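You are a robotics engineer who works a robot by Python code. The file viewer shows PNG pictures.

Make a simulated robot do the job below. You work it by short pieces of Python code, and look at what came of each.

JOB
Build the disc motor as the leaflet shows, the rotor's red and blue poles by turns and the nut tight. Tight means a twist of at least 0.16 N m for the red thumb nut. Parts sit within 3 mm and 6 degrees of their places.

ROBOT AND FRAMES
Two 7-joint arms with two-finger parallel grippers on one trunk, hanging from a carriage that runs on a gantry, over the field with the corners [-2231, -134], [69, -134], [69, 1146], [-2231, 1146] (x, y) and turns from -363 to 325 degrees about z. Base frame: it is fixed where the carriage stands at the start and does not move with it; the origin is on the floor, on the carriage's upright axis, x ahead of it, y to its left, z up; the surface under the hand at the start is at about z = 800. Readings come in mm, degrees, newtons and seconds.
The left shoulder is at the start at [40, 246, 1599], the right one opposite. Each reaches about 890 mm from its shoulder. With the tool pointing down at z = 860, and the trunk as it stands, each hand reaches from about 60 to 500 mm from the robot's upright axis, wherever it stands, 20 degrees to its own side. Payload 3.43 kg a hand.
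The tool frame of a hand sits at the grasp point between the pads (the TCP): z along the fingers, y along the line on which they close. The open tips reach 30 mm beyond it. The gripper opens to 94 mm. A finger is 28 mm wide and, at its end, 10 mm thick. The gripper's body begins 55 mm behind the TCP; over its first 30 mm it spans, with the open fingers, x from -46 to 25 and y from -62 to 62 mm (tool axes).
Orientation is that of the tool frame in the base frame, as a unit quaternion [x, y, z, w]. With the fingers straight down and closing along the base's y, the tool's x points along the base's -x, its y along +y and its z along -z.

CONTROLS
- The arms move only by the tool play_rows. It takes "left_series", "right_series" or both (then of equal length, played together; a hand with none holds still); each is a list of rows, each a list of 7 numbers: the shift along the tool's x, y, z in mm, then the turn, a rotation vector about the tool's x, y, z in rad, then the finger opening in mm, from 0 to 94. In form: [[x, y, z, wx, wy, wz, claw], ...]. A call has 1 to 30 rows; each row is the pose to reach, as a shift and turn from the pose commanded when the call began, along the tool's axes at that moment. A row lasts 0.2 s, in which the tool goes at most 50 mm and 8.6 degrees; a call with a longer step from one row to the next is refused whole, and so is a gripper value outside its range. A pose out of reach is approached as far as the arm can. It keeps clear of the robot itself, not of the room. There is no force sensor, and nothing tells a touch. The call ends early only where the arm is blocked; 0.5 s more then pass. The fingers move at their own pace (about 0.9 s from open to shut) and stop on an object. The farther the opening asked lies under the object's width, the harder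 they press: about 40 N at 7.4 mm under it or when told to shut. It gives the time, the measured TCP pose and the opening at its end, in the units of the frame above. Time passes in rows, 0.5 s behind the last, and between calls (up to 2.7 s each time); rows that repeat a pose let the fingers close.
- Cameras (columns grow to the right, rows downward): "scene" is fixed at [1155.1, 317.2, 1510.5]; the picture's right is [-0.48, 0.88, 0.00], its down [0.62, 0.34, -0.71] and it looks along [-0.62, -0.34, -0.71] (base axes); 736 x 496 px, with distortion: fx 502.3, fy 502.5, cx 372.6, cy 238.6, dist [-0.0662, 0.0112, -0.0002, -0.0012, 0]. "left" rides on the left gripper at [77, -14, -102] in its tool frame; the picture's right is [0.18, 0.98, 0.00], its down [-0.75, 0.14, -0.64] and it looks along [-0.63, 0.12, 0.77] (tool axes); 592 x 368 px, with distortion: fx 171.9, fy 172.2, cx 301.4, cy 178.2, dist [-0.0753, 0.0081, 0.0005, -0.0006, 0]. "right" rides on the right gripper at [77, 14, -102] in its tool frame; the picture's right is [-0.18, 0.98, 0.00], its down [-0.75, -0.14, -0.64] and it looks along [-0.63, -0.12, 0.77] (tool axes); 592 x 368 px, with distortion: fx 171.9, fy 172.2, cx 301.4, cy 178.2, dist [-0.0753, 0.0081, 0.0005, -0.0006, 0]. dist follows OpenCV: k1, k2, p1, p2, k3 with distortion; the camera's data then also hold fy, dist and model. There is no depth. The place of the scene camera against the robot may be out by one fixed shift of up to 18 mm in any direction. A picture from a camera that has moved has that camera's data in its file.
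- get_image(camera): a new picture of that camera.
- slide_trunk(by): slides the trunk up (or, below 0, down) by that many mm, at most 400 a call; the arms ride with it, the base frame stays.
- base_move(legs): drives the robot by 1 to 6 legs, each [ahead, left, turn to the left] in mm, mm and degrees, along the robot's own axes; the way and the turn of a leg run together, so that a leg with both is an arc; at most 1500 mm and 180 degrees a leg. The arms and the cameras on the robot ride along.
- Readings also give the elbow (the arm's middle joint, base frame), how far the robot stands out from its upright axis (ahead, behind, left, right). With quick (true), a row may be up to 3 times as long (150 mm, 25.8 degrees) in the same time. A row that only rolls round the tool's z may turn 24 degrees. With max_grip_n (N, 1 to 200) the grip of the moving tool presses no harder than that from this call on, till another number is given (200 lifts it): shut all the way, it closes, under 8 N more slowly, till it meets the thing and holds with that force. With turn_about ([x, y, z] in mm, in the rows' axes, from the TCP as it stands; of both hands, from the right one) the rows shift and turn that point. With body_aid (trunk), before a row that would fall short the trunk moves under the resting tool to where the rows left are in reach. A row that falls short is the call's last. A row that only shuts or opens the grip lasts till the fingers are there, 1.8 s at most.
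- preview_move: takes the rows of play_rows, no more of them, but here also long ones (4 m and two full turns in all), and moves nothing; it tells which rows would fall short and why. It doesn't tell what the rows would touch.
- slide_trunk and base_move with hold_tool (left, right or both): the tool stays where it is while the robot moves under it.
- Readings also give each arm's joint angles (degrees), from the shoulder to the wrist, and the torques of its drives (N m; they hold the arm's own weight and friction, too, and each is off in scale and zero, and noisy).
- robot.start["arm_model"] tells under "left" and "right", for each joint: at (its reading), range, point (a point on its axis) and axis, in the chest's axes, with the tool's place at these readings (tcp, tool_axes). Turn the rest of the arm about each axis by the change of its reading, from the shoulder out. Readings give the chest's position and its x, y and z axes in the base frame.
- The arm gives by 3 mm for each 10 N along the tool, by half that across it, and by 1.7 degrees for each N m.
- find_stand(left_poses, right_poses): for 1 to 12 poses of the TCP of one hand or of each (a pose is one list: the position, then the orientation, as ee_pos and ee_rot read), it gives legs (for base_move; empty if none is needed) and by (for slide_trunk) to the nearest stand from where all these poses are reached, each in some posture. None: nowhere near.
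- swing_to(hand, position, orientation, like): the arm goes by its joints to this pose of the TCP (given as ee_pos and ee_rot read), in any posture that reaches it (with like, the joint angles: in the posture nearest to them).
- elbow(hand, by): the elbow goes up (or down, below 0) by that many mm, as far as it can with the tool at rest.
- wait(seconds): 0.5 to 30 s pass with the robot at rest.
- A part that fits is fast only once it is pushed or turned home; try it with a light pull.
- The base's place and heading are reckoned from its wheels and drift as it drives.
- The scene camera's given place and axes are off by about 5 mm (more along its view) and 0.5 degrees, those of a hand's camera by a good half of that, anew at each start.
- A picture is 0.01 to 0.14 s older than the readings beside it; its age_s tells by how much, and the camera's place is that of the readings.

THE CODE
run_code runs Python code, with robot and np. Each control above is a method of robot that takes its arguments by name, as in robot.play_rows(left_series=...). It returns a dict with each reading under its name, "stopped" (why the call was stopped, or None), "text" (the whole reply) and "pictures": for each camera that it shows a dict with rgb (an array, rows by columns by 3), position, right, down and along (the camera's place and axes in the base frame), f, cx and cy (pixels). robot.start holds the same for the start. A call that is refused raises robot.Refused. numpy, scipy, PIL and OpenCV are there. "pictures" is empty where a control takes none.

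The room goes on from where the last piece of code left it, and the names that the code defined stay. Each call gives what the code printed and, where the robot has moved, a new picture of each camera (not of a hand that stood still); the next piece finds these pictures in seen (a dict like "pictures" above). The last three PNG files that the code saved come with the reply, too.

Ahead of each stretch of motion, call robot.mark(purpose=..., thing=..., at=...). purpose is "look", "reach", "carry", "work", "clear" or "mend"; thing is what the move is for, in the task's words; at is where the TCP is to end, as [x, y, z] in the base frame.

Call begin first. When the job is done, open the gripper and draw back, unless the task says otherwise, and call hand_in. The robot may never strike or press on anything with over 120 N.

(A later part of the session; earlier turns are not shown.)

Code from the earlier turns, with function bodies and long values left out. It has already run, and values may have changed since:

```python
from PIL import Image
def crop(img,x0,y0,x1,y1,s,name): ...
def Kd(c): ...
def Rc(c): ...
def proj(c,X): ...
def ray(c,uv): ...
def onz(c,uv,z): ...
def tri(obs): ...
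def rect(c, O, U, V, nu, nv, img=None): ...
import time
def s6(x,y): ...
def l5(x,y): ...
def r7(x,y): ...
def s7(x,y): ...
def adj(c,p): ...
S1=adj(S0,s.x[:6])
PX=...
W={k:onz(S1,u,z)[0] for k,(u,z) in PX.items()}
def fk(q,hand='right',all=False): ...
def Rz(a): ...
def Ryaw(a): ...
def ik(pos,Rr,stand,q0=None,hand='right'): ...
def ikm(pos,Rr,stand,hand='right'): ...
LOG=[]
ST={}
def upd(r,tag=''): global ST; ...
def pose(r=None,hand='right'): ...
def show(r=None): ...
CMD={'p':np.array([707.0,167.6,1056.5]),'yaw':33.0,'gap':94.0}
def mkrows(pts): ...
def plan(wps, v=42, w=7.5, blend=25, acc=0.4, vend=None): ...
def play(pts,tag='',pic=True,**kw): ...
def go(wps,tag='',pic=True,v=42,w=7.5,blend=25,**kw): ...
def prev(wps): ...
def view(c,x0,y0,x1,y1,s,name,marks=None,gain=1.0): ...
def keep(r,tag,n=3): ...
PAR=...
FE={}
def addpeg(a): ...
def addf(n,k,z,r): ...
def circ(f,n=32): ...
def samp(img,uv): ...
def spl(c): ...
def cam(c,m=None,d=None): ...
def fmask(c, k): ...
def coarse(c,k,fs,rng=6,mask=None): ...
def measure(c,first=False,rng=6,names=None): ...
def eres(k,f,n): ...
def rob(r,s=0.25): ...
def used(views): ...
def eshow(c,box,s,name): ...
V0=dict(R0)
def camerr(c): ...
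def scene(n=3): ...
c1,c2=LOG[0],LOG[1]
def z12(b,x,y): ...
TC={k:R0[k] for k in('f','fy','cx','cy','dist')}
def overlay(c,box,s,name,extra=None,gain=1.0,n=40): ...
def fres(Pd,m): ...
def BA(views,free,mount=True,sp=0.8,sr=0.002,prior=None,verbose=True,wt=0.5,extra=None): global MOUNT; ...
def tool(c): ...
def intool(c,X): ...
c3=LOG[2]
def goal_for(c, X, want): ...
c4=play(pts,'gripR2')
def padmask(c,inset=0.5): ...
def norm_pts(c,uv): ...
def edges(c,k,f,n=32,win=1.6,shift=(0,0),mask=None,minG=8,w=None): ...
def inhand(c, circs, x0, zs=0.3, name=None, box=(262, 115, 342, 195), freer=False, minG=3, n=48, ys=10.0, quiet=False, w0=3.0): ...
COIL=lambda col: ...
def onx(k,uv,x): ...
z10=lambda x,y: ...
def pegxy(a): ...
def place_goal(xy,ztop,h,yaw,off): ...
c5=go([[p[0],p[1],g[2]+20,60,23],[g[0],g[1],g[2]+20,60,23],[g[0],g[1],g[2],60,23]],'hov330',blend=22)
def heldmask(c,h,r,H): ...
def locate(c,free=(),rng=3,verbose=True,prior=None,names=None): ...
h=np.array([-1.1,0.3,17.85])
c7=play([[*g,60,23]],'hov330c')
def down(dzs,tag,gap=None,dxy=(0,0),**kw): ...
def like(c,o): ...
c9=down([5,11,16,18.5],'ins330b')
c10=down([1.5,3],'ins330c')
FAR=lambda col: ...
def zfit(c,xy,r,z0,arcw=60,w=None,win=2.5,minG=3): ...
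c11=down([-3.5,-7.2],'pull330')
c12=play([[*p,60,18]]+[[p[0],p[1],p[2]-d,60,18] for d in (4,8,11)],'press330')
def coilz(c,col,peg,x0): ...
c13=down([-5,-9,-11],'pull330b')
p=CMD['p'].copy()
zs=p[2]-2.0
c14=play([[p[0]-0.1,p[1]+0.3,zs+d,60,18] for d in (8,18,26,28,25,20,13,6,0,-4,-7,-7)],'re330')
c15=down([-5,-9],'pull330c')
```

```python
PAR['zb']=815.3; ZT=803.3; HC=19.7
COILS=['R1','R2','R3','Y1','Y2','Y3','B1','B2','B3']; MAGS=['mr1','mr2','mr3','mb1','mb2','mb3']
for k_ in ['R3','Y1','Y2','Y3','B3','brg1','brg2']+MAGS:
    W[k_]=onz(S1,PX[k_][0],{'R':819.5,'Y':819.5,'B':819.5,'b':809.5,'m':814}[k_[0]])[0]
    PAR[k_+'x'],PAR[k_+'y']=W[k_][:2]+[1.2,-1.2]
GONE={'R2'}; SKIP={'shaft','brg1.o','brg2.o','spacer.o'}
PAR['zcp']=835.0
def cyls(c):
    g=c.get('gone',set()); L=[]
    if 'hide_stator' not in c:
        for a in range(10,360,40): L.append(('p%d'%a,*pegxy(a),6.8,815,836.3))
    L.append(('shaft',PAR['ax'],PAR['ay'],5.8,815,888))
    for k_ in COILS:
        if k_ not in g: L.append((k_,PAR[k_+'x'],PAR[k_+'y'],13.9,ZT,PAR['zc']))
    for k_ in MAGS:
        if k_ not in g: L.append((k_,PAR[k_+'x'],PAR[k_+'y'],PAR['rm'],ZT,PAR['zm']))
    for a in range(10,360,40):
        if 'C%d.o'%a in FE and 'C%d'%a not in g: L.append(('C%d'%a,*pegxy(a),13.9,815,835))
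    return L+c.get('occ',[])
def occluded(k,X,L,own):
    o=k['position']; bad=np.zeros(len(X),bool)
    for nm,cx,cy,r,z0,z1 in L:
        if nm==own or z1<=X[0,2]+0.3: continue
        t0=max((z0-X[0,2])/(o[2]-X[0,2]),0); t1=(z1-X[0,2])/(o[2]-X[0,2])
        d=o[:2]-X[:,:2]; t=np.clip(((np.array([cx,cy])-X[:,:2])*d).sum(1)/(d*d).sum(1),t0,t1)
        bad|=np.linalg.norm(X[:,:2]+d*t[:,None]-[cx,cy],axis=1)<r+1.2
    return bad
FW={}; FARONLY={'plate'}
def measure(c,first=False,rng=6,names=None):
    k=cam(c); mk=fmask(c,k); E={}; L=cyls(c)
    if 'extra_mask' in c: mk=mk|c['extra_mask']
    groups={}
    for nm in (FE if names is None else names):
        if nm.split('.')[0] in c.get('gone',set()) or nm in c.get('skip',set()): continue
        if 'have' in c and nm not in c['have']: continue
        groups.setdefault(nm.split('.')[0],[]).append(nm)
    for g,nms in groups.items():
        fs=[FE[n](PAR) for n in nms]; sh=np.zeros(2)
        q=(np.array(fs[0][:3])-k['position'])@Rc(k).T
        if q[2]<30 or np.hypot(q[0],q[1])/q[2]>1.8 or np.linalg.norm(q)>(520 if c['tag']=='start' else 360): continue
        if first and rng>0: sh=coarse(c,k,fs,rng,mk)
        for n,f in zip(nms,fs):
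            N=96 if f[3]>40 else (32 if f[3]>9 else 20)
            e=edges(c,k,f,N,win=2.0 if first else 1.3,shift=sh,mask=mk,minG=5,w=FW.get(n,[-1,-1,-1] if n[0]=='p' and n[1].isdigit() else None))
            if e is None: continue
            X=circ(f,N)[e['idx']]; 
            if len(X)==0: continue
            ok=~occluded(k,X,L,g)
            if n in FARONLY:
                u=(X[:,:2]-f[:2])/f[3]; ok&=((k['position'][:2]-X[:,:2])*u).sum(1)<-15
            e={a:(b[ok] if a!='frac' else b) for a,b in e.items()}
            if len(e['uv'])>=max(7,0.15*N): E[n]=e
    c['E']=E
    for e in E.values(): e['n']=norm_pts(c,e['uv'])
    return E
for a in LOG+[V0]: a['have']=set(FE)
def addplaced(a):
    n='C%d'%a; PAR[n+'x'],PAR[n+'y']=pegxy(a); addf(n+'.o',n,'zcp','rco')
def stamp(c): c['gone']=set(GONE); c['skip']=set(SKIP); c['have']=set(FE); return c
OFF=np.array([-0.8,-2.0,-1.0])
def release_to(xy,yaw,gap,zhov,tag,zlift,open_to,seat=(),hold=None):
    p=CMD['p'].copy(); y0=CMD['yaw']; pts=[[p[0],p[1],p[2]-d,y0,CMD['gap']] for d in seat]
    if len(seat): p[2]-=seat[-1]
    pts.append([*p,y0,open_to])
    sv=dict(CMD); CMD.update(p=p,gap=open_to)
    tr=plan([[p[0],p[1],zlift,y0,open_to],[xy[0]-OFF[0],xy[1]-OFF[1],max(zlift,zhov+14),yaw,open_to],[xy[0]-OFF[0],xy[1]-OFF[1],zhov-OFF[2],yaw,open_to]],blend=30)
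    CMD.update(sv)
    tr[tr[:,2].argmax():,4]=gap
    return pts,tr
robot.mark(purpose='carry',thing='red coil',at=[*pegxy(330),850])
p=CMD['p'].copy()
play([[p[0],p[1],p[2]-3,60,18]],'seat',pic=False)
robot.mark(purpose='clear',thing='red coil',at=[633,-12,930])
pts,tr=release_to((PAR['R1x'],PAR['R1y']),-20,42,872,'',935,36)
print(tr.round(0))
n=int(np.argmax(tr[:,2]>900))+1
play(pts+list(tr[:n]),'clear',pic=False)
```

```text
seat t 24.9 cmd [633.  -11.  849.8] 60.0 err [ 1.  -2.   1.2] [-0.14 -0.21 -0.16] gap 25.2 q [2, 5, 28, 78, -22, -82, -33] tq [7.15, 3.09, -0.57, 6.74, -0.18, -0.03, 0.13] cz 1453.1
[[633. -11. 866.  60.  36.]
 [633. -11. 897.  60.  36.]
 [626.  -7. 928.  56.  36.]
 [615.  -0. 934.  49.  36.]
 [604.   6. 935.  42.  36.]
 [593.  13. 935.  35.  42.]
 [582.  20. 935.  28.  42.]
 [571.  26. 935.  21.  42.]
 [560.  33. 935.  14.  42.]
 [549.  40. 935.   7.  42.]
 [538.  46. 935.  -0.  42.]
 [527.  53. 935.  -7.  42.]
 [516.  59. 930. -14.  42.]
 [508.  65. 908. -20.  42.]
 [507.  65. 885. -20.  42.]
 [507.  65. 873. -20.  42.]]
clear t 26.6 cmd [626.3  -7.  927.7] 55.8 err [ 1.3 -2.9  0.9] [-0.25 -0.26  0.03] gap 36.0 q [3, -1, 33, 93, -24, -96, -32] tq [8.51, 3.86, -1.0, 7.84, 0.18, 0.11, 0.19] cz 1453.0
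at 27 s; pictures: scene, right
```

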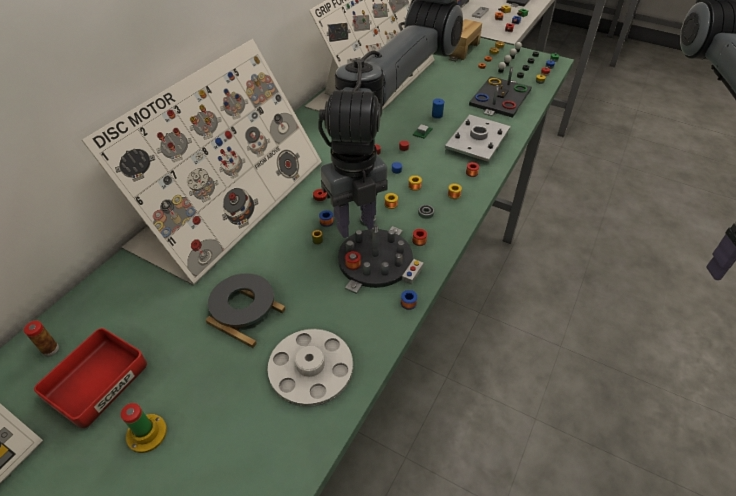

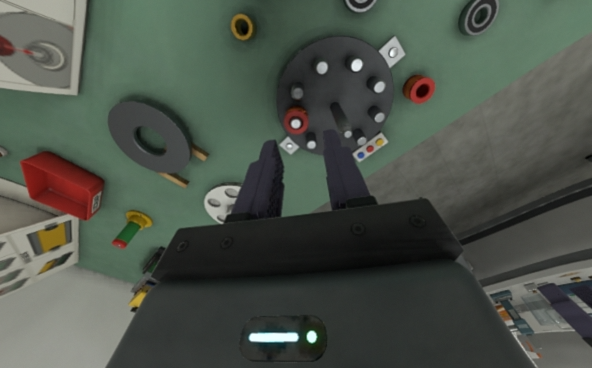

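```python
addplaced(330)
c16=stamp(keep(ST,'clear330'))
robot.mark(purpose='reach',thing='red coil',at=[PAR['R1x'],PAR['R1y'],841])
def reach(k_,yaw,gap,zhov,zmid=None,via=None):
    x,y=PAR[k_+'x']-OFF[0],PAR[k_+'y']-OFF[1]; z=zhov-OFF[2]
    zm_=max(CMD['p'][2] if zmid is None else zmid,z+14)
    tr=plan((via or [])+[[x,y,zm_,yaw,gap],[x,y,z,yaw,gap]],blend=30)
    if abs(gap-CMD['gap'])>0.01: tr[:,4]=CMD['gap']; tr[min(1,len(tr)-1):,4]=gap
    return stamp(play(tr,'hov'+k_))
c17=reach('R1',-20,42,872,zmid=930)
for a in (c16,c17): measure(a,True,4)
VS=[V0,c1,c2,c3,c4,c5,c7,c9,c16,c17]
for a in (c7,c9): a['have']=c5['have']
t0=time.time()
for it in range(2):
    BA(VS,used(VS),verbose=it==1)
    for a in VS: measure(a)
print(time.time()-t0)
print('R1 in tool',intool(c17,FE['R1.i'](PAR)).round(2))
overlay(c17,(100,0,500,220),4,'a.png')
```

```text
hovR1 t 29.8 cmd [507.5  64.7 873. ] -20.0 err [-2.2 -0.7 -1.8] [-0.15 -0.21  0.3 ] gap 41.7 q [-15, -2, 7, 101, 12, -86, 33] tq [2.97, -1.53, -0.31, 8.04, -0.04, 0.19, 0.19] cz 1453.1
B1x=552.33(0.78) B1y=-123.73(0.68) B2x=656.36(0.53) B2y=113.30(0.61) B3x=369.36(1.20) B3y=-187.85(1.50) C330x=633.97(0.76) C330y=-12.18(0.66) R1x=508.21(0.66) R1y=63.90(0.57) R2x=768.31(0.60) R2y=-42.30(0.61) Rp=47.98(0.14) Rt=78.56(0.30) Y1x=440.69(0.81) Y1y=-33.54(0.75) Y2x=362.56(1.04) Y2y=-16.05(0.88) ax=592.60(0.51) ay=11.77(0.46) dl=-0.06(0.15) dt=15.05(0.10) mb1x=422.52(1.12) mb1y=-179.99(6.07) mb2x=371.57(1.84) mb2y=-139.30(5.20) mr1x=443.86(1.13) mr1y=-121.70(4.83) nutx=495.98(0.93) nuty=-176.00(0.82) rb=70.01(0.22) rci=7.40(0.05) rco=13.87(0.05) rii=21.57(0.09) ringx=799.79(0.78) ringy=-137.66(0.73) rio=55.74(0.19) rm=11.86(0.28) rn=14.12(0.14) rni=4.15(0.17) rotorx=845.42(1.21) rotory=35.63(0.88) rp=5.38(0.02) rrd=66.02(0.38) rspi=6.50(0.06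) rt=5.50(0.06) spacerx=605.71(0.62) spacery=-109.71(0.56) zb=813.99(1.59) zc=822.59(1.58) zcp=835.03(2.32) zm=814.71(3.66) zn=814.47(1.68) zp=837.26(1.57) zrd=811.92(1.75) zri=820.18(1.59) zsp=821.98(1.75) zt=817.55(1.59) fz=26.05(1.53) fw=13.39(0.23) fg=0.84(0.31)
mount [-0.01  1.96  6.92] [0.24 0.01 0.39] sd [0.29 0.96 1.4 ] [0.06 0.1  0.12] cam in tool [ 71.15  12.89 -97.96]
  start d [-0.07 -1.38  0.12] [0.   0.01 0.03] n 185 med 0.14 tcp-cmd  [-0.01  0.01  0.05]
  in1 d [ 1.28 -0.55  0.96] [ 0.01 -0.07  0.23] n 467 med 0.148 tcp-cmd [-1.19 -1.2   0.73] [-0.13  0.21  0.14]
  hovR2 d [ 0.25  0.78 -0.62] [ 0.01 -0.04  0.05] n 403 med 0.182 tcp-cmd [-1.18 -0.75 -1.01] [ 0.09  0.09 -0.19]
  hovR2b d [ 0.12  0.19 -1.44] [-0.01  0.   -0.08] n 324 med 0.202 tcp-cmd [ 0.89 -1.71 -2.11] [ 0.06  0.26 -0.2 ]
  gripR2 d [-0.45  0.46  0.71] [ 0.04 -0.   -0.02] n 221 med 0.198 tcp-cmd [-1.4  -1.1  -1.85] [ 0.06  0.14 -0.23]
  hov330 d [ 0.52 -0.01 -0.32] [-0.04 -0.04 -0.05] n 361 med 0.168 tcp-cmd [ 0.37 -2.5  -0.86] [-0.    0.2  -0.17]
  hov330c d [-0.62  0.41  0.13] [-0.03 -0.01 -0.01] n 356 med 0.16 tcp-cmd [ 0.16 -2.51 -0.53] [ 0.01  0.2  -0.2 ]
  ins330b d [-0.46 -0.34  0.85] [ 0.11  0.09 -0.07] n 297 med 0.172 tcp-cmd [ 0.3  -2.18  3.92] [ 0.02 -0.06 -0.11]
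  clear330 d [-0.15 -0.18 -0.06] [-0.   -0.01 -0.05] n 482 med 0.129 tcp-cmd [ 0.09 -2.64  0.16] [-0.27 -0.22  0.1 ]
  hovR1 d [-0.5  -0.73 -0.26] [ 0.03  0.07 -0.05] n 327 med 0.205 tcp-cmd [-2.36 -0.16 -2.33] [-0.06 -0.16  0.26]
42.43443703651428
R1 in tool [-2.99  0.41 48.08]
at 30 s; pictures: scene, right, a.png
```

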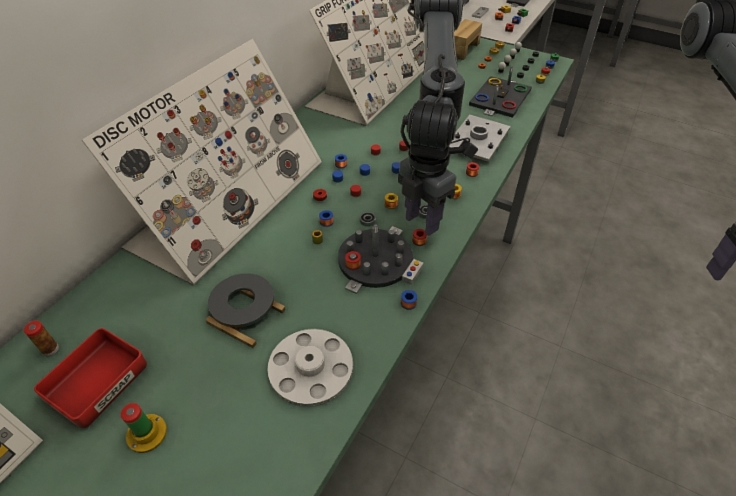

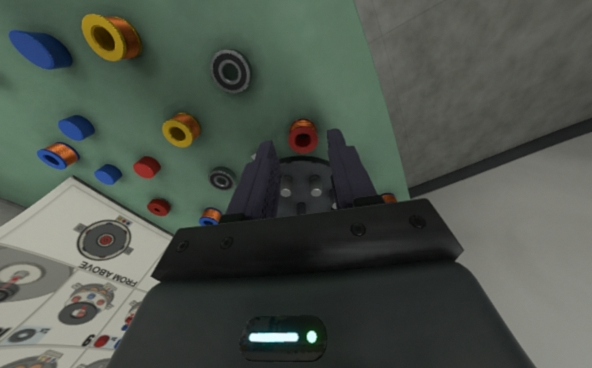

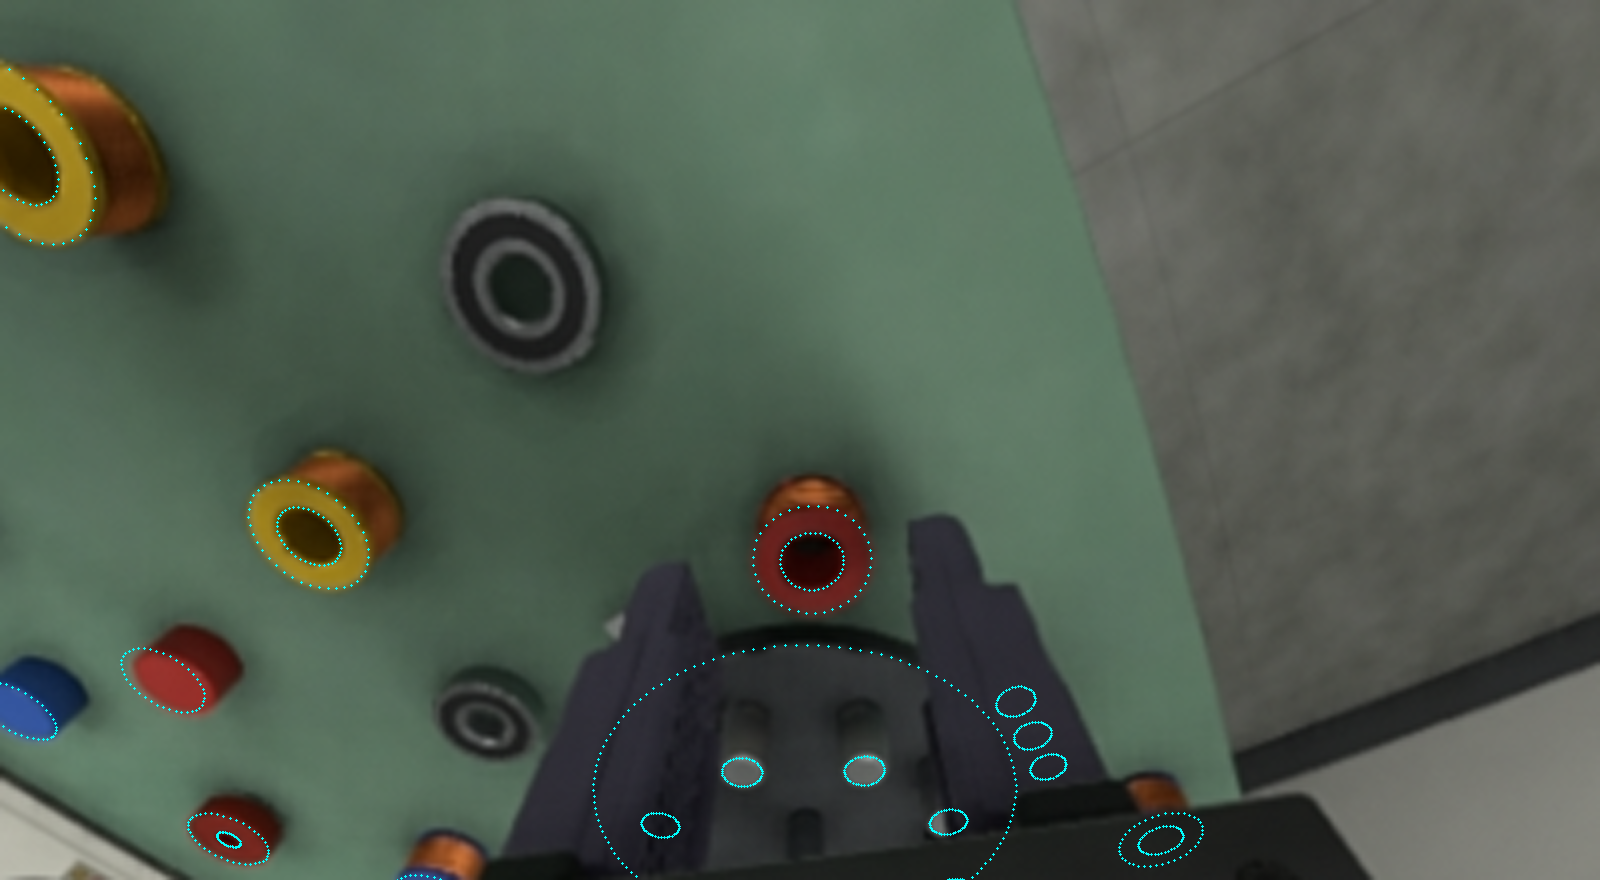

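```python
def reset_scene(keys):
    for k_ in keys: PAR[k_+'x'],PAR[k_+'y']=W[k_][:2]+[2.6,-0.4]
reset_scene(['B3','R3','Y3','brg1','brg2']+MAGS); PAR.update(zm=817.,rm=11.)
SKIP|={m+'.o' for m in MAGS}
for a in VS:
    a['skip']=set(a.get('skip',set()))|{m+'.o' for m in MAGS}|{'B3.o','B3.i'}; measure(a)
def grip(c,X,zin,close,tag,lead=10,v=20):
    g=goal_for(c,X,[0,0,zin]); y=CMD['yaw']; gp=CMD['gap']
    pts=list(plan([[g[0],g[1],min(g[2]+lead+4,CMD['p'][2]-2),y,gp],[*g,y,gp]],v=v,blend=8))+[[*g,y,close]]
    return play(pts,tag)
def pick_coil(k_,chov,close=21):
    c=grip(chov,FE[k_+'.i'](PAR),16.5,close,'grip'+k_); GONE.add(k_); stamp(c)
    c['extra_mask']=heldmask(c,[0,0,16.5],14,20)
    locate(c); e=intool(c,FE[k_+'.i'](PAR)); print('expected',e.round(2))
    assert 24<c['gap']<28.5, 'gap'
    h=inhand(c,COIL(k_[0]),[e[0],0.2,e[2]],0.3,'a.png',ys=0.4)
    return c,h
def carry_coil(k_,h,peg,yaw,zc=None,via=None):
    robot.mark(purpose='carry',thing={'R':'red','Y':'yellow','B':'blue'}[k_[0]]+' coil',at=[*pegxy(peg),851])
    g=place_goal(pegxy(peg),PAR['zp']+5+HC,h,yaw,OFF); p=CMD['p']; gp=CMD['gap']; zc=g[2]+18 if zc is None else zc
    c=stamp(go([[p[0],p[1],zc,CMD['yaw'],gp]]+[[v_[0],v_[1],zc,v_[2],gp] for v_ in (via or [])]+[[g[0],g[1],zc,yaw,gp],[*g,yaw,gp]],'hov%d'%peg,blend=25))
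    c['extra_mask']=heldmask(c,h,14,20); c['skip']|={'p%d'%peg}
    locate(c); h2=inhand(c,COIL(k_[0]),h,0.2,'b.png',ys=0.4)
    print('peg in tool',intool(c,FE['p%d'%peg](PAR)).round(2))
    overlay(c,(150,0,470,220),5,'c.png')
    return c,h2
c18,h=pick_coil('R1',c17)
c19,h2=carry_coil('R1',h,90,0)
```

```text
gripR1 t 32.0 cmd [510.5  64.1 841.4] -20.0 err [-1.   0.1 -1.9] [-0.13 -0.09 -0.28] gap 25.9 q [-13, -4, 9, 94, 11, -81, 33] tq [4.2, -0.72, -0.3, 7.02, 0.01, 0.13, 0.2] cz 1453.1

  gripR1 d [ 0.45 -0.58 -0.32] [0.14 0.04 0.03] n 81 med 0.218 tcp-cmd [-1.09  0.03 -2.75] [-0.09 -0.11 -0.13]
expected [ 1.11 -0.6  16.08]
in hand [ 1.07  0.03 16.07] dr [ 0.01 -0.  ] n [20, 16] med [0.39, 0.12]
hov90 t 33.7 cmd [594.5  61.7 879. ] 0.0 err [ 0.7 -2.1  2.2] [ 0.11 -0.23 -0.11] gap 25.9 q [-1, 0, 16, 89, 1, -88, 16] tq [6.86, 0.6, 0.06, 8.14, -0.03, 0.29, 0.17] cz 1453.1

  hov90 d [-1.09  0.35  0.3 ] [-0.08  0.02  0.09] n 230 med 0.236 tcp-cmd [-0.72 -1.39  0.33] [ 0.04 -0.05  0.  ]
in hand [ 1.49  0.17 16.08] dr [-0.08  0.  ] n [46, 16] med [0.23, 0.09]
peg in tool [ 1.19 -0.6  42.1 ]
at 34 s; pictures: scene, right, a.png, b.png, c.png
```

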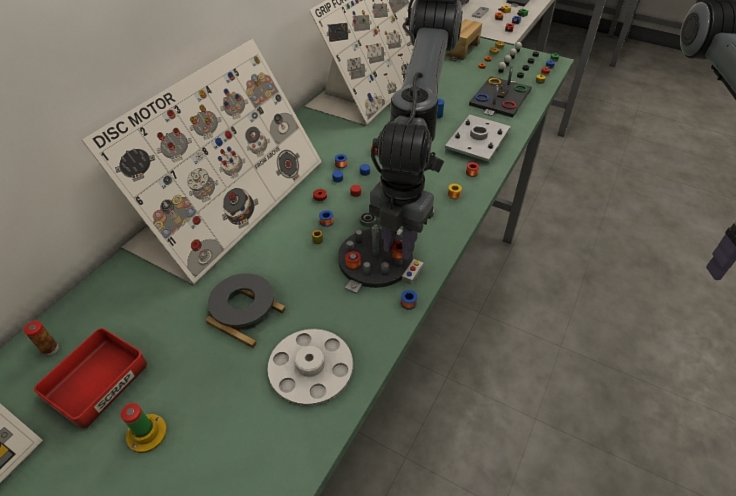

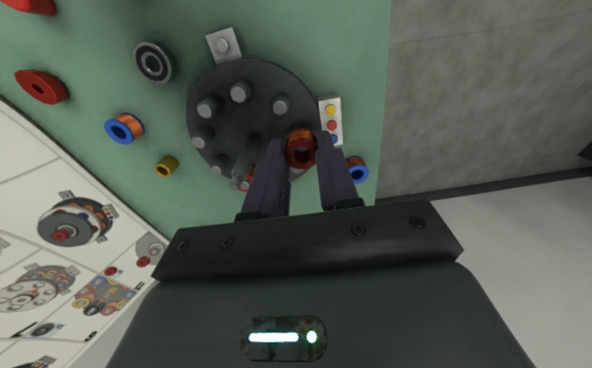

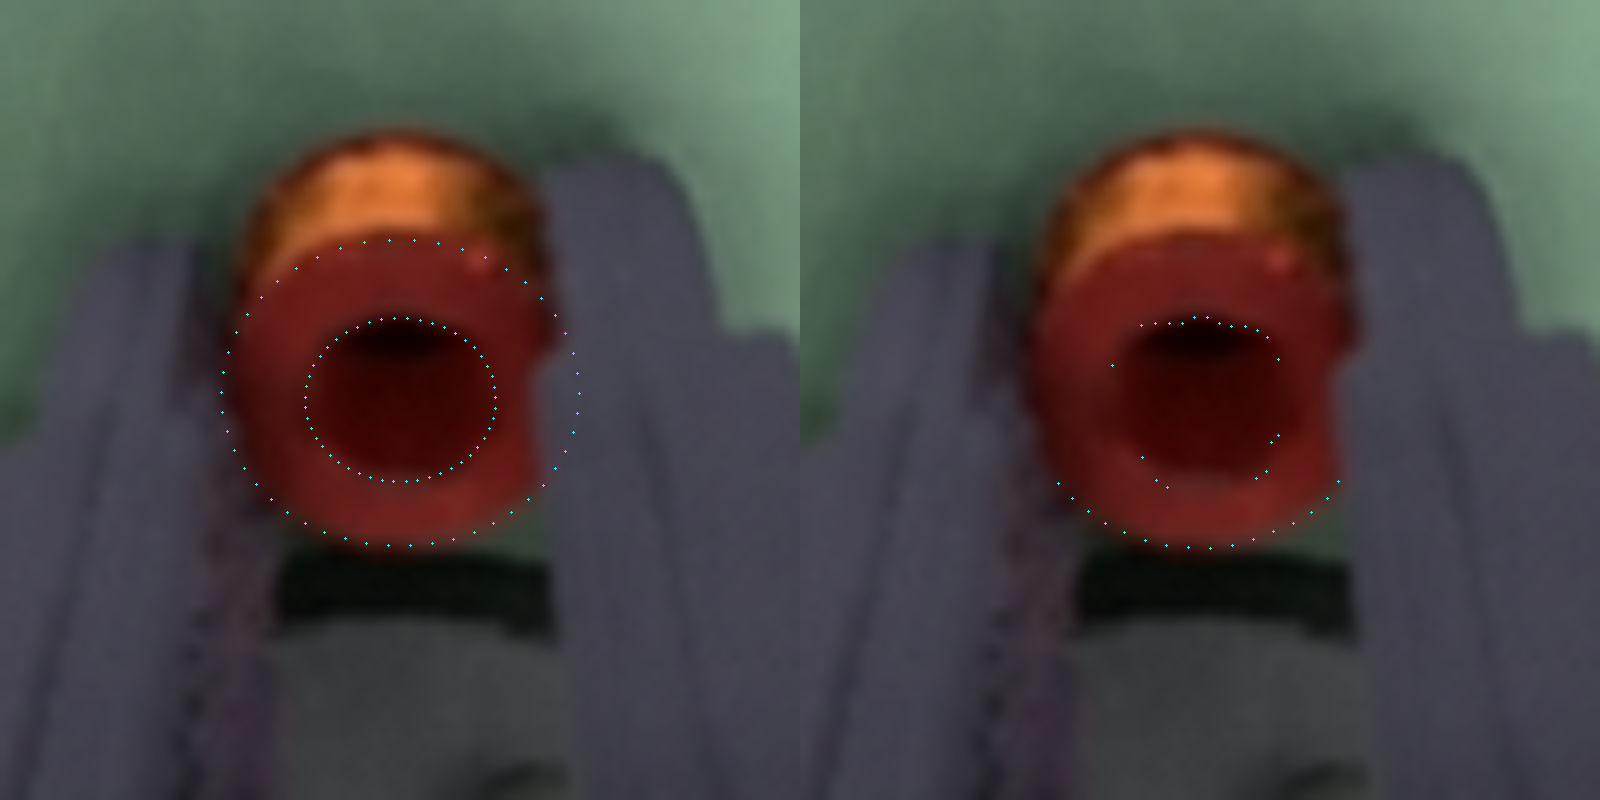

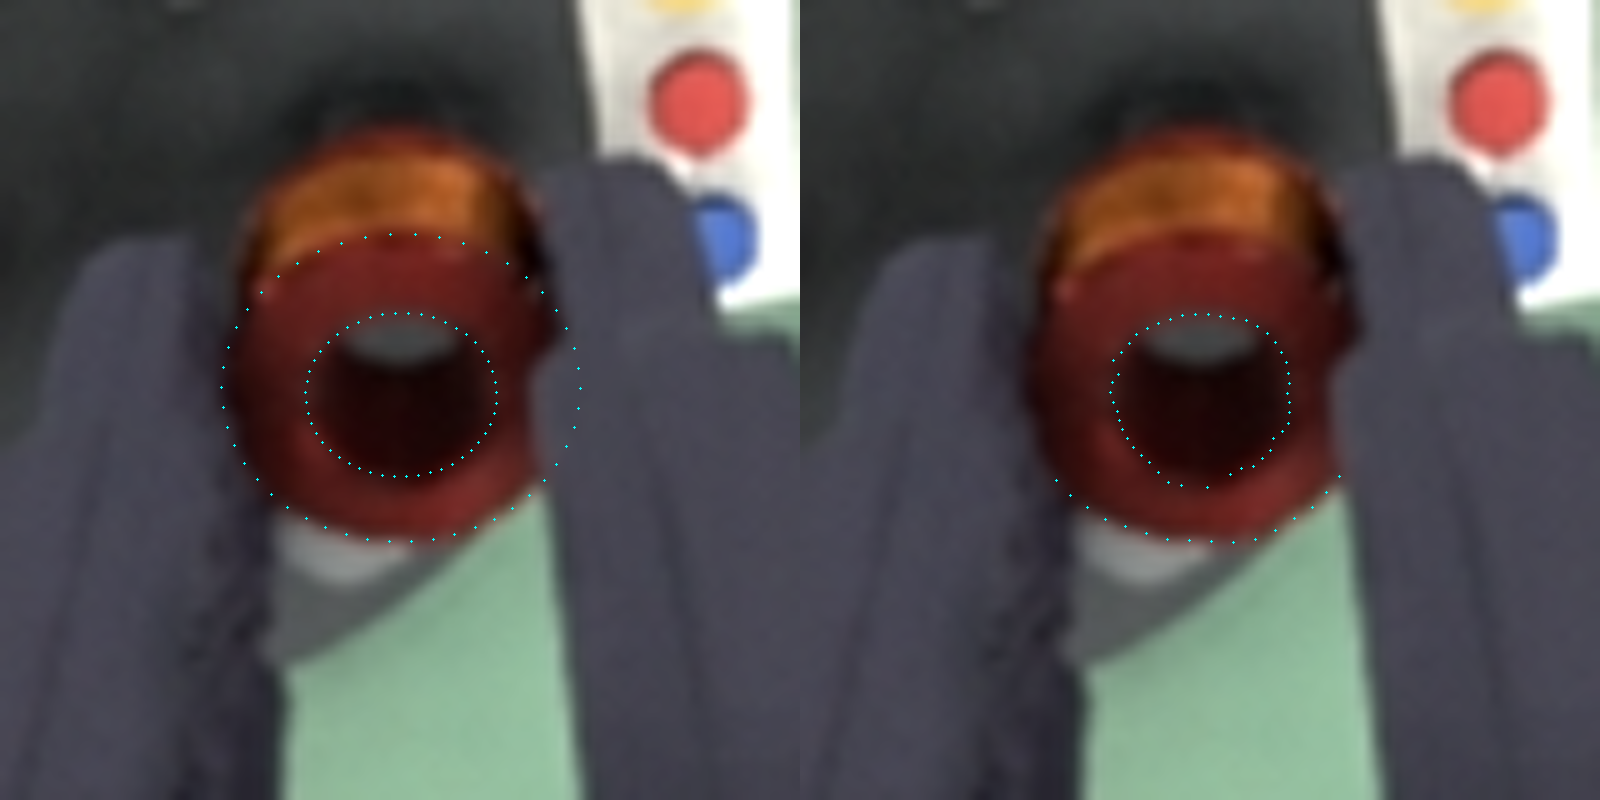

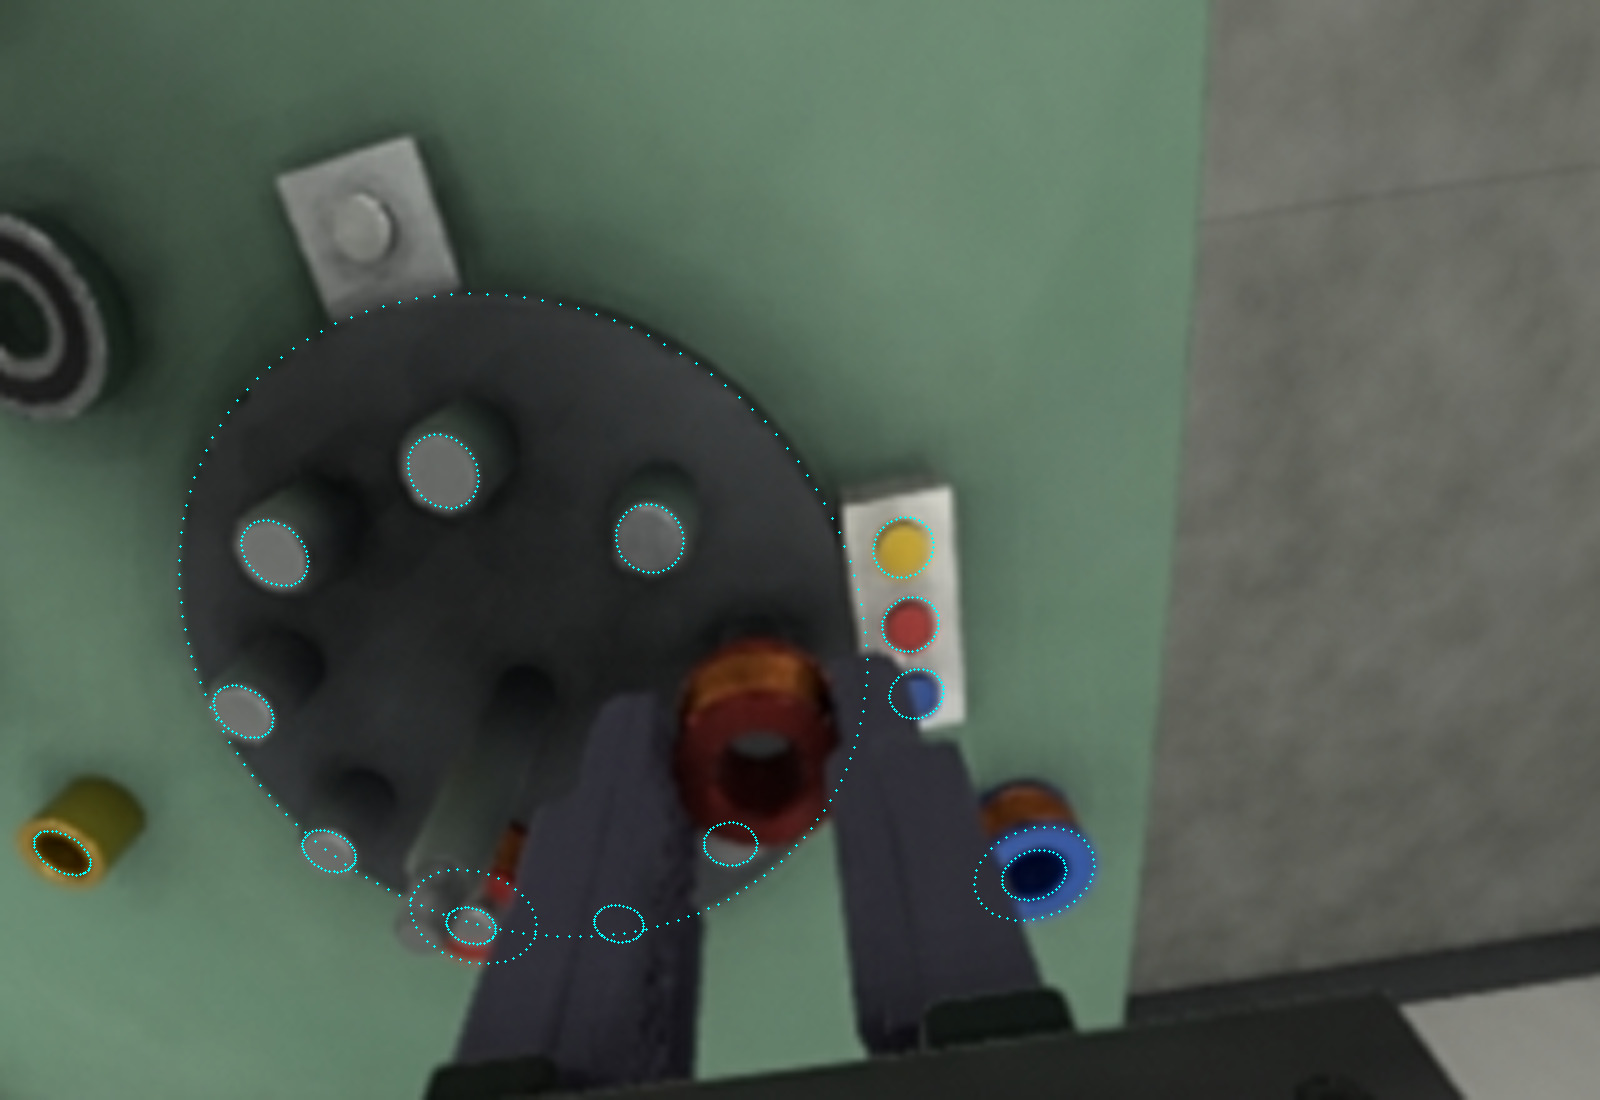

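```python
def insert_coil(c,h,peg,col,press=2.5):
    X=np.array(FE['p%d'%peg](PAR)[:3]); g=goal_for(c,X,h+[0,0,HC+2.0]); y=CMD['yaw']; gp=CMD['gap']
    print('correction',(g-CMD['p']).round(2))
    assert np.linalg.norm((g-CMD['p'])[:2])<4.5 and -7<(g-CMD['p'])[2]<1
    D=2.0+(PAR['zp']-PAR['zcp'])+HC
    ds=[0,2.5,7,14,D-3,D+press]
    c2=stamp(play([[g[0],g[1],g[2]-d,y,gp] for d in ds],'seat%d'%peg)); c2['extra_mask']=c['extra_mask']; c2['skip']|={'p%d'%peg}
    locate(c2); pt=intool(c2,X); print('peg in tool',pt.round(2)); coilz(c2,col,peg,h)
    view(c2,242,100,362,200,8,'a.png',gain=1.6)
    return c2,abs(pt[2]-(h[2]-2.3))<1.6
def clear(thing,toward,yaw,open_to=36,zlift=None,rise=45):
    p=CMD['p'].copy(); y0=CMD['yaw']; z1=p[2]+rise if zlift is None else zlift
    robot.mark(purpose='clear',thing=thing,at=[p[0],p[1],z1])
    pts=[[*p,y0,open_to]]; sv=dict(CMD); CMD['gap']=open_to
    pts+=list(plan([[p[0],p[1],z1,y0,open_to]],v=40,acc=0.3)); CMD.update(sv)
    return play(pts,'clear',pic=False)
c20,ok=insert_coil(c19,h2,90,'R'); print(ok)
```

```text
correction [ 0.3  -0.77 -4.32]
seat90 t 35.2 cmd [594.8  60.9 848.3] 0.0 err [-0.9 -1.4  3.8] [ 0.   -0.11 -0.11] gap 25.3 q [0, 0, 16, 84, 1, -83, 16] tq [5.49, 1.59, -0.33, 4.91, 0.08, 1.19, 0.23] cz 1453.4

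  seat90 d [-0.66  0.48  0.94] [-0.15  0.02 -0.  ] n 220 med 0.254 tcp-cmd [-1.1  -0.92  3.46] [-0.14 -0.12 -0.08]
peg in tool [ 1.11 -0.24 14.47]
seat90 coil top in tool 16.36, peg proud 1.89
True
at 35 s; pictures: scene, right, a.png
```

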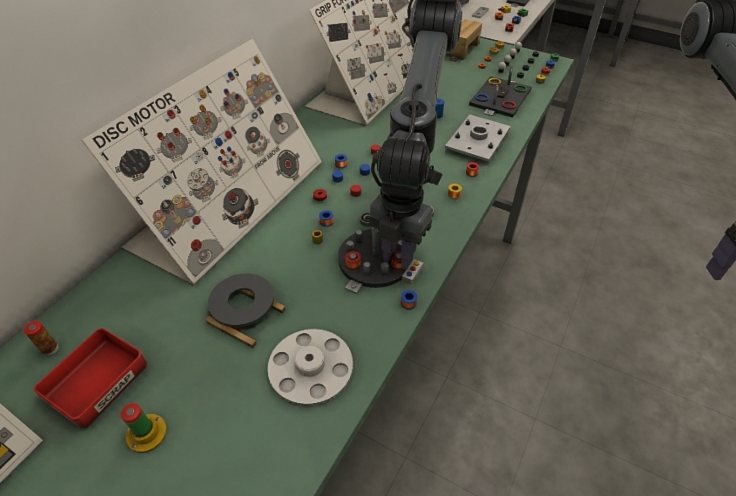

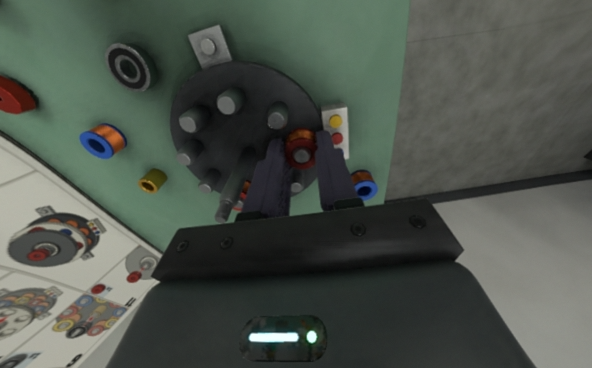

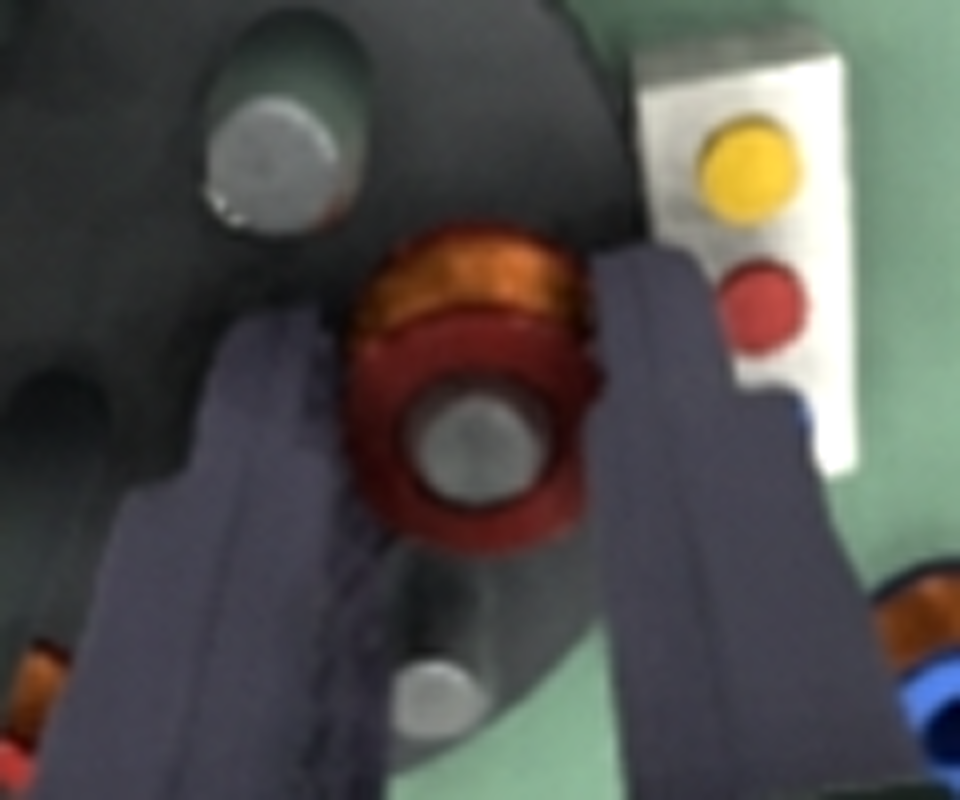

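```python
def clear(thing,open_to=36,zlift=None,rise=45,unload=2.6):
    p=CMD['p'].copy(); y0=CMD['yaw']; z1=p[2]+rise if zlift is None else zlift
    robot.mark(purpose='clear',thing=thing,at=[p[0],p[1],z1])
    pts=[]; sv=dict(CMD)
    if unload>0: p[2]+=unload; pts.append([*p,y0,CMD['gap']])
    pts.append([*p,y0,open_to]); CMD.update(p=p,gap=open_to)
    pts+=list(plan([[p[0],p[1],z1,y0,open_to]],v=40,acc=0.3)); CMD.update(sv)
    return play(pts,'clear',pic=False)
def find(c,k_,feats=None,rng=5):
    gone=c['gone']; 
    others=[n for n in FE if n.split('.')[0] in COILS+MAGS+['nut','spacer','brg1','brg2'] and n.split('.')[0] not in gone]
    free=[n.split('.')[0]+a for n in others for a in 'xy']; free=sorted(set(free))
    old={f:PAR[f] for f in free}
    locate(c,free,rng,prior={f:(4. if f[:-1] in UNSURE or f[:-1]==k_ else 0.4) for f in free})
    for n in c['E']:
        if n.split('.')[0] in UNSURE and len(c['E'][n]['uv'])>=18: UNSURE.discard(n.split('.')[0])
    fs=[n for n in c['E'] if n.split('.')[0]==k_]; print(k_,{n:len(c['E'][n]['uv']) for n in fs},'moved',np.round([PAR[k_+'x']-old[k_+'x'],PAR[k_+'y']-old[k_+'y']],2),'in tool',intool(c,FE[fs[0]](PAR)).round(2))
    k=cam(c); med=np.median(np.abs(np.concatenate([eres(k,FE[n](PAR),c['E'][n]['n']) for n in fs]))); print('med',round(med,2))
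    assert sum(len(c['E'][n]['uv']) for n in fs)>=20 and med<0.45
UNSURE=set(['B3','R3','Y3','brg1','brg2']+MAGS)
prev([[595,61,895,0,36],[252,77,895,-60,42],[252,77,840,-60,42],[551,-12,895,-60,22]])
clear('red coil'); addplaced(90)
robot.mark(purpose='reach',thing='red coil',at=[PAR['R3x'],PAR['R3y'],840])
c21=reach('R3',-60,42,872)
find(c21,'R3'); overlay(c21,(150,0,470,220),5,'a.png')
```

```text
every row is in reach
clear t 37.3 cmd [594.8  60.9 893.3] 0.0 err [-0.  -1.2 -1.3] [ 0.   -0.11 -0.11] gap 36.1 q [-2, 0, 15, 92, 2, -90, 16] tq [7.49, 1.6, -0.33, 7.92, 0.01, 0.12, 0.2] cz 1453.0
hovR3 t 39.9 cmd [253.3  77.7 873. ] -60.0 err [-2.1 -0.2 -1.6] [-0.06 -0.1  -0.  ] gap 42.5 q [-40, 11, -33, 116, 46, -71, 81] tq [-5.69, -2.03, -1.34, 7.31, -0.01, 0.23, 0.17] cz 1453.1
R3x=255.04(0.84) R3y=74.89(0.89) Y3x=347.25(1.06) Y3y=69.36(0.91)
  hovR3 d [-0.02  0.01 -0.  ] [ 0.    0.01 -0.  ] n 76 med 0.117 tcp-cmd [-1.66 -0.16 -1.13] [-0.11 -0.06 -0.05]
R3 {'R3.o': 30, 'R3.i': 20} moved [ 2.58 -0.77] in tool [-3.87  1.68 49.29]
med 0.12
at 40 s; pictures: scene, right, a.png
```

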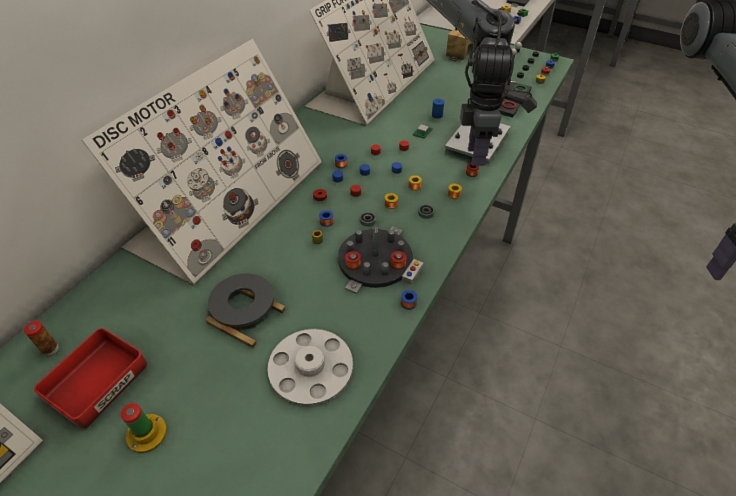

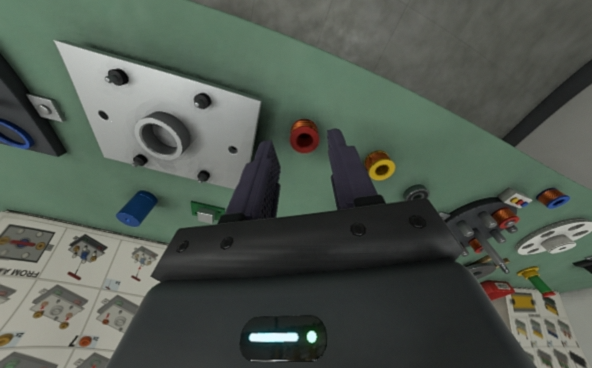

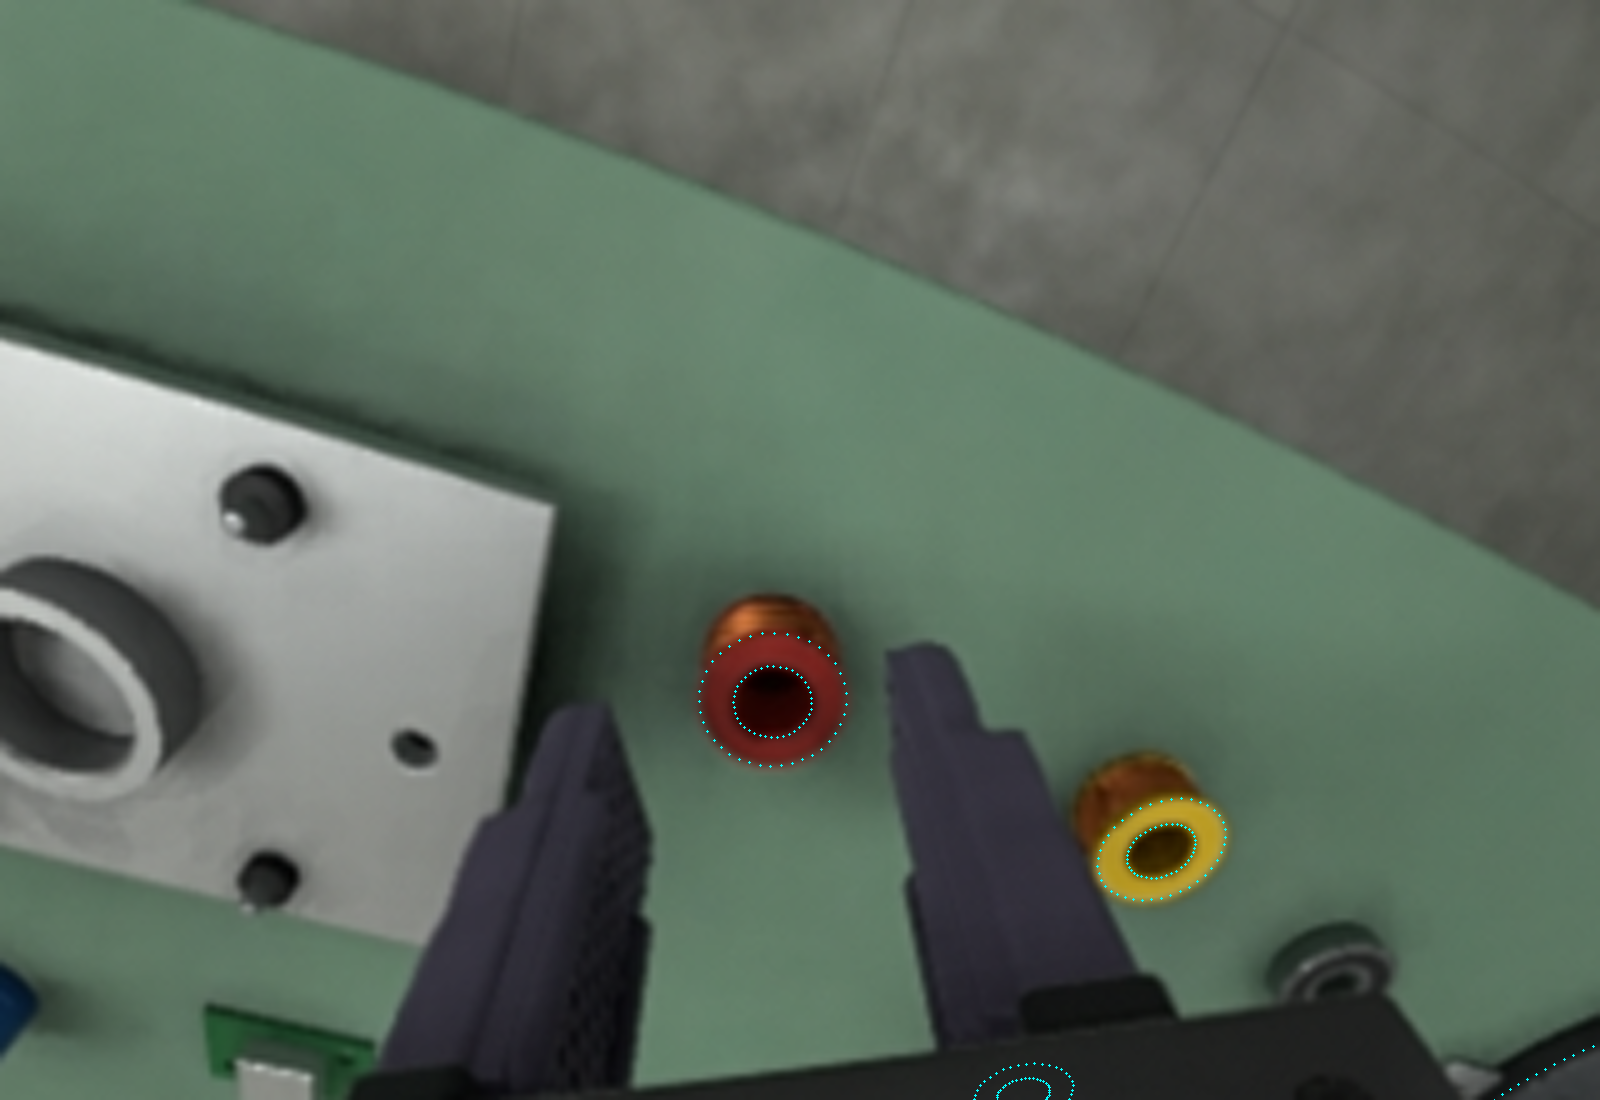

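```python
e=onz(cam(c21),[[260.2,101],[251.5,160]],825); print(e)
assert e[:,0].max()<214
c22,h=pick_coil('R3',c21)
c23,h2=carry_coil('R3',h,210,-60)
```

```text
[[209.24181061  97.77819511 825.        ]
 [211.6134478   38.110289   825.        ]]
gripR3 t 41.8 cmd [256.7  75.1 840.2] -60.0 err [-1.9 -1.1 -1.2] [-0.16 -0.04  0.16] gap 25.2 q [-42, 4, -25, 111, 35, -66, 82] tq [-5.64, -3.63, -1.99, 6.47, -0.12, 0.28, 0.21] cz 1453.1

  gripR3 d [ 1.28 -0.57  0.96] [-0.04 -0.02  0.05] n 43 med 0.212 tcp-cmd [-1.65 -0.38 -1.88] [-0.06  0.    0.14]
expected [ 0.18  0.11 15.75]
in hand [ 0.25 -0.02 15.74] dr [-0.01 -0.02] n [18, 16] med [0.19, 0.12]
hov210 t 44.5 cmd [552.  -10.4 878.7] -60.0 err [ 2.6 -0.7 -0. ] [-0.16 -0.04  0.16] gap 25.2 q [-9, -4, 21, 98, 23, -88, 48] tq [3.98, 0.98, -0.6, 8.15, 0.11, 0.14, 0.3] cz 1453.1

  hov210 d [-0.73 -0.73 -1.25] [ 0.02  0.26 -0.13] n 489 med 0.242 tcp-cmd [ 0.63 -0.47 -1.59] [ 0.04  0.17 -0.04]
in hand [ 0.44  0.04 15.75] dr [-0.02  0.01] n [42, 15] med [0.13, 0.18]
peg in tool [-0.45 -1.94 39.86]
at 44 s; pictures: scene, right, a.png, b.png, c.png
```

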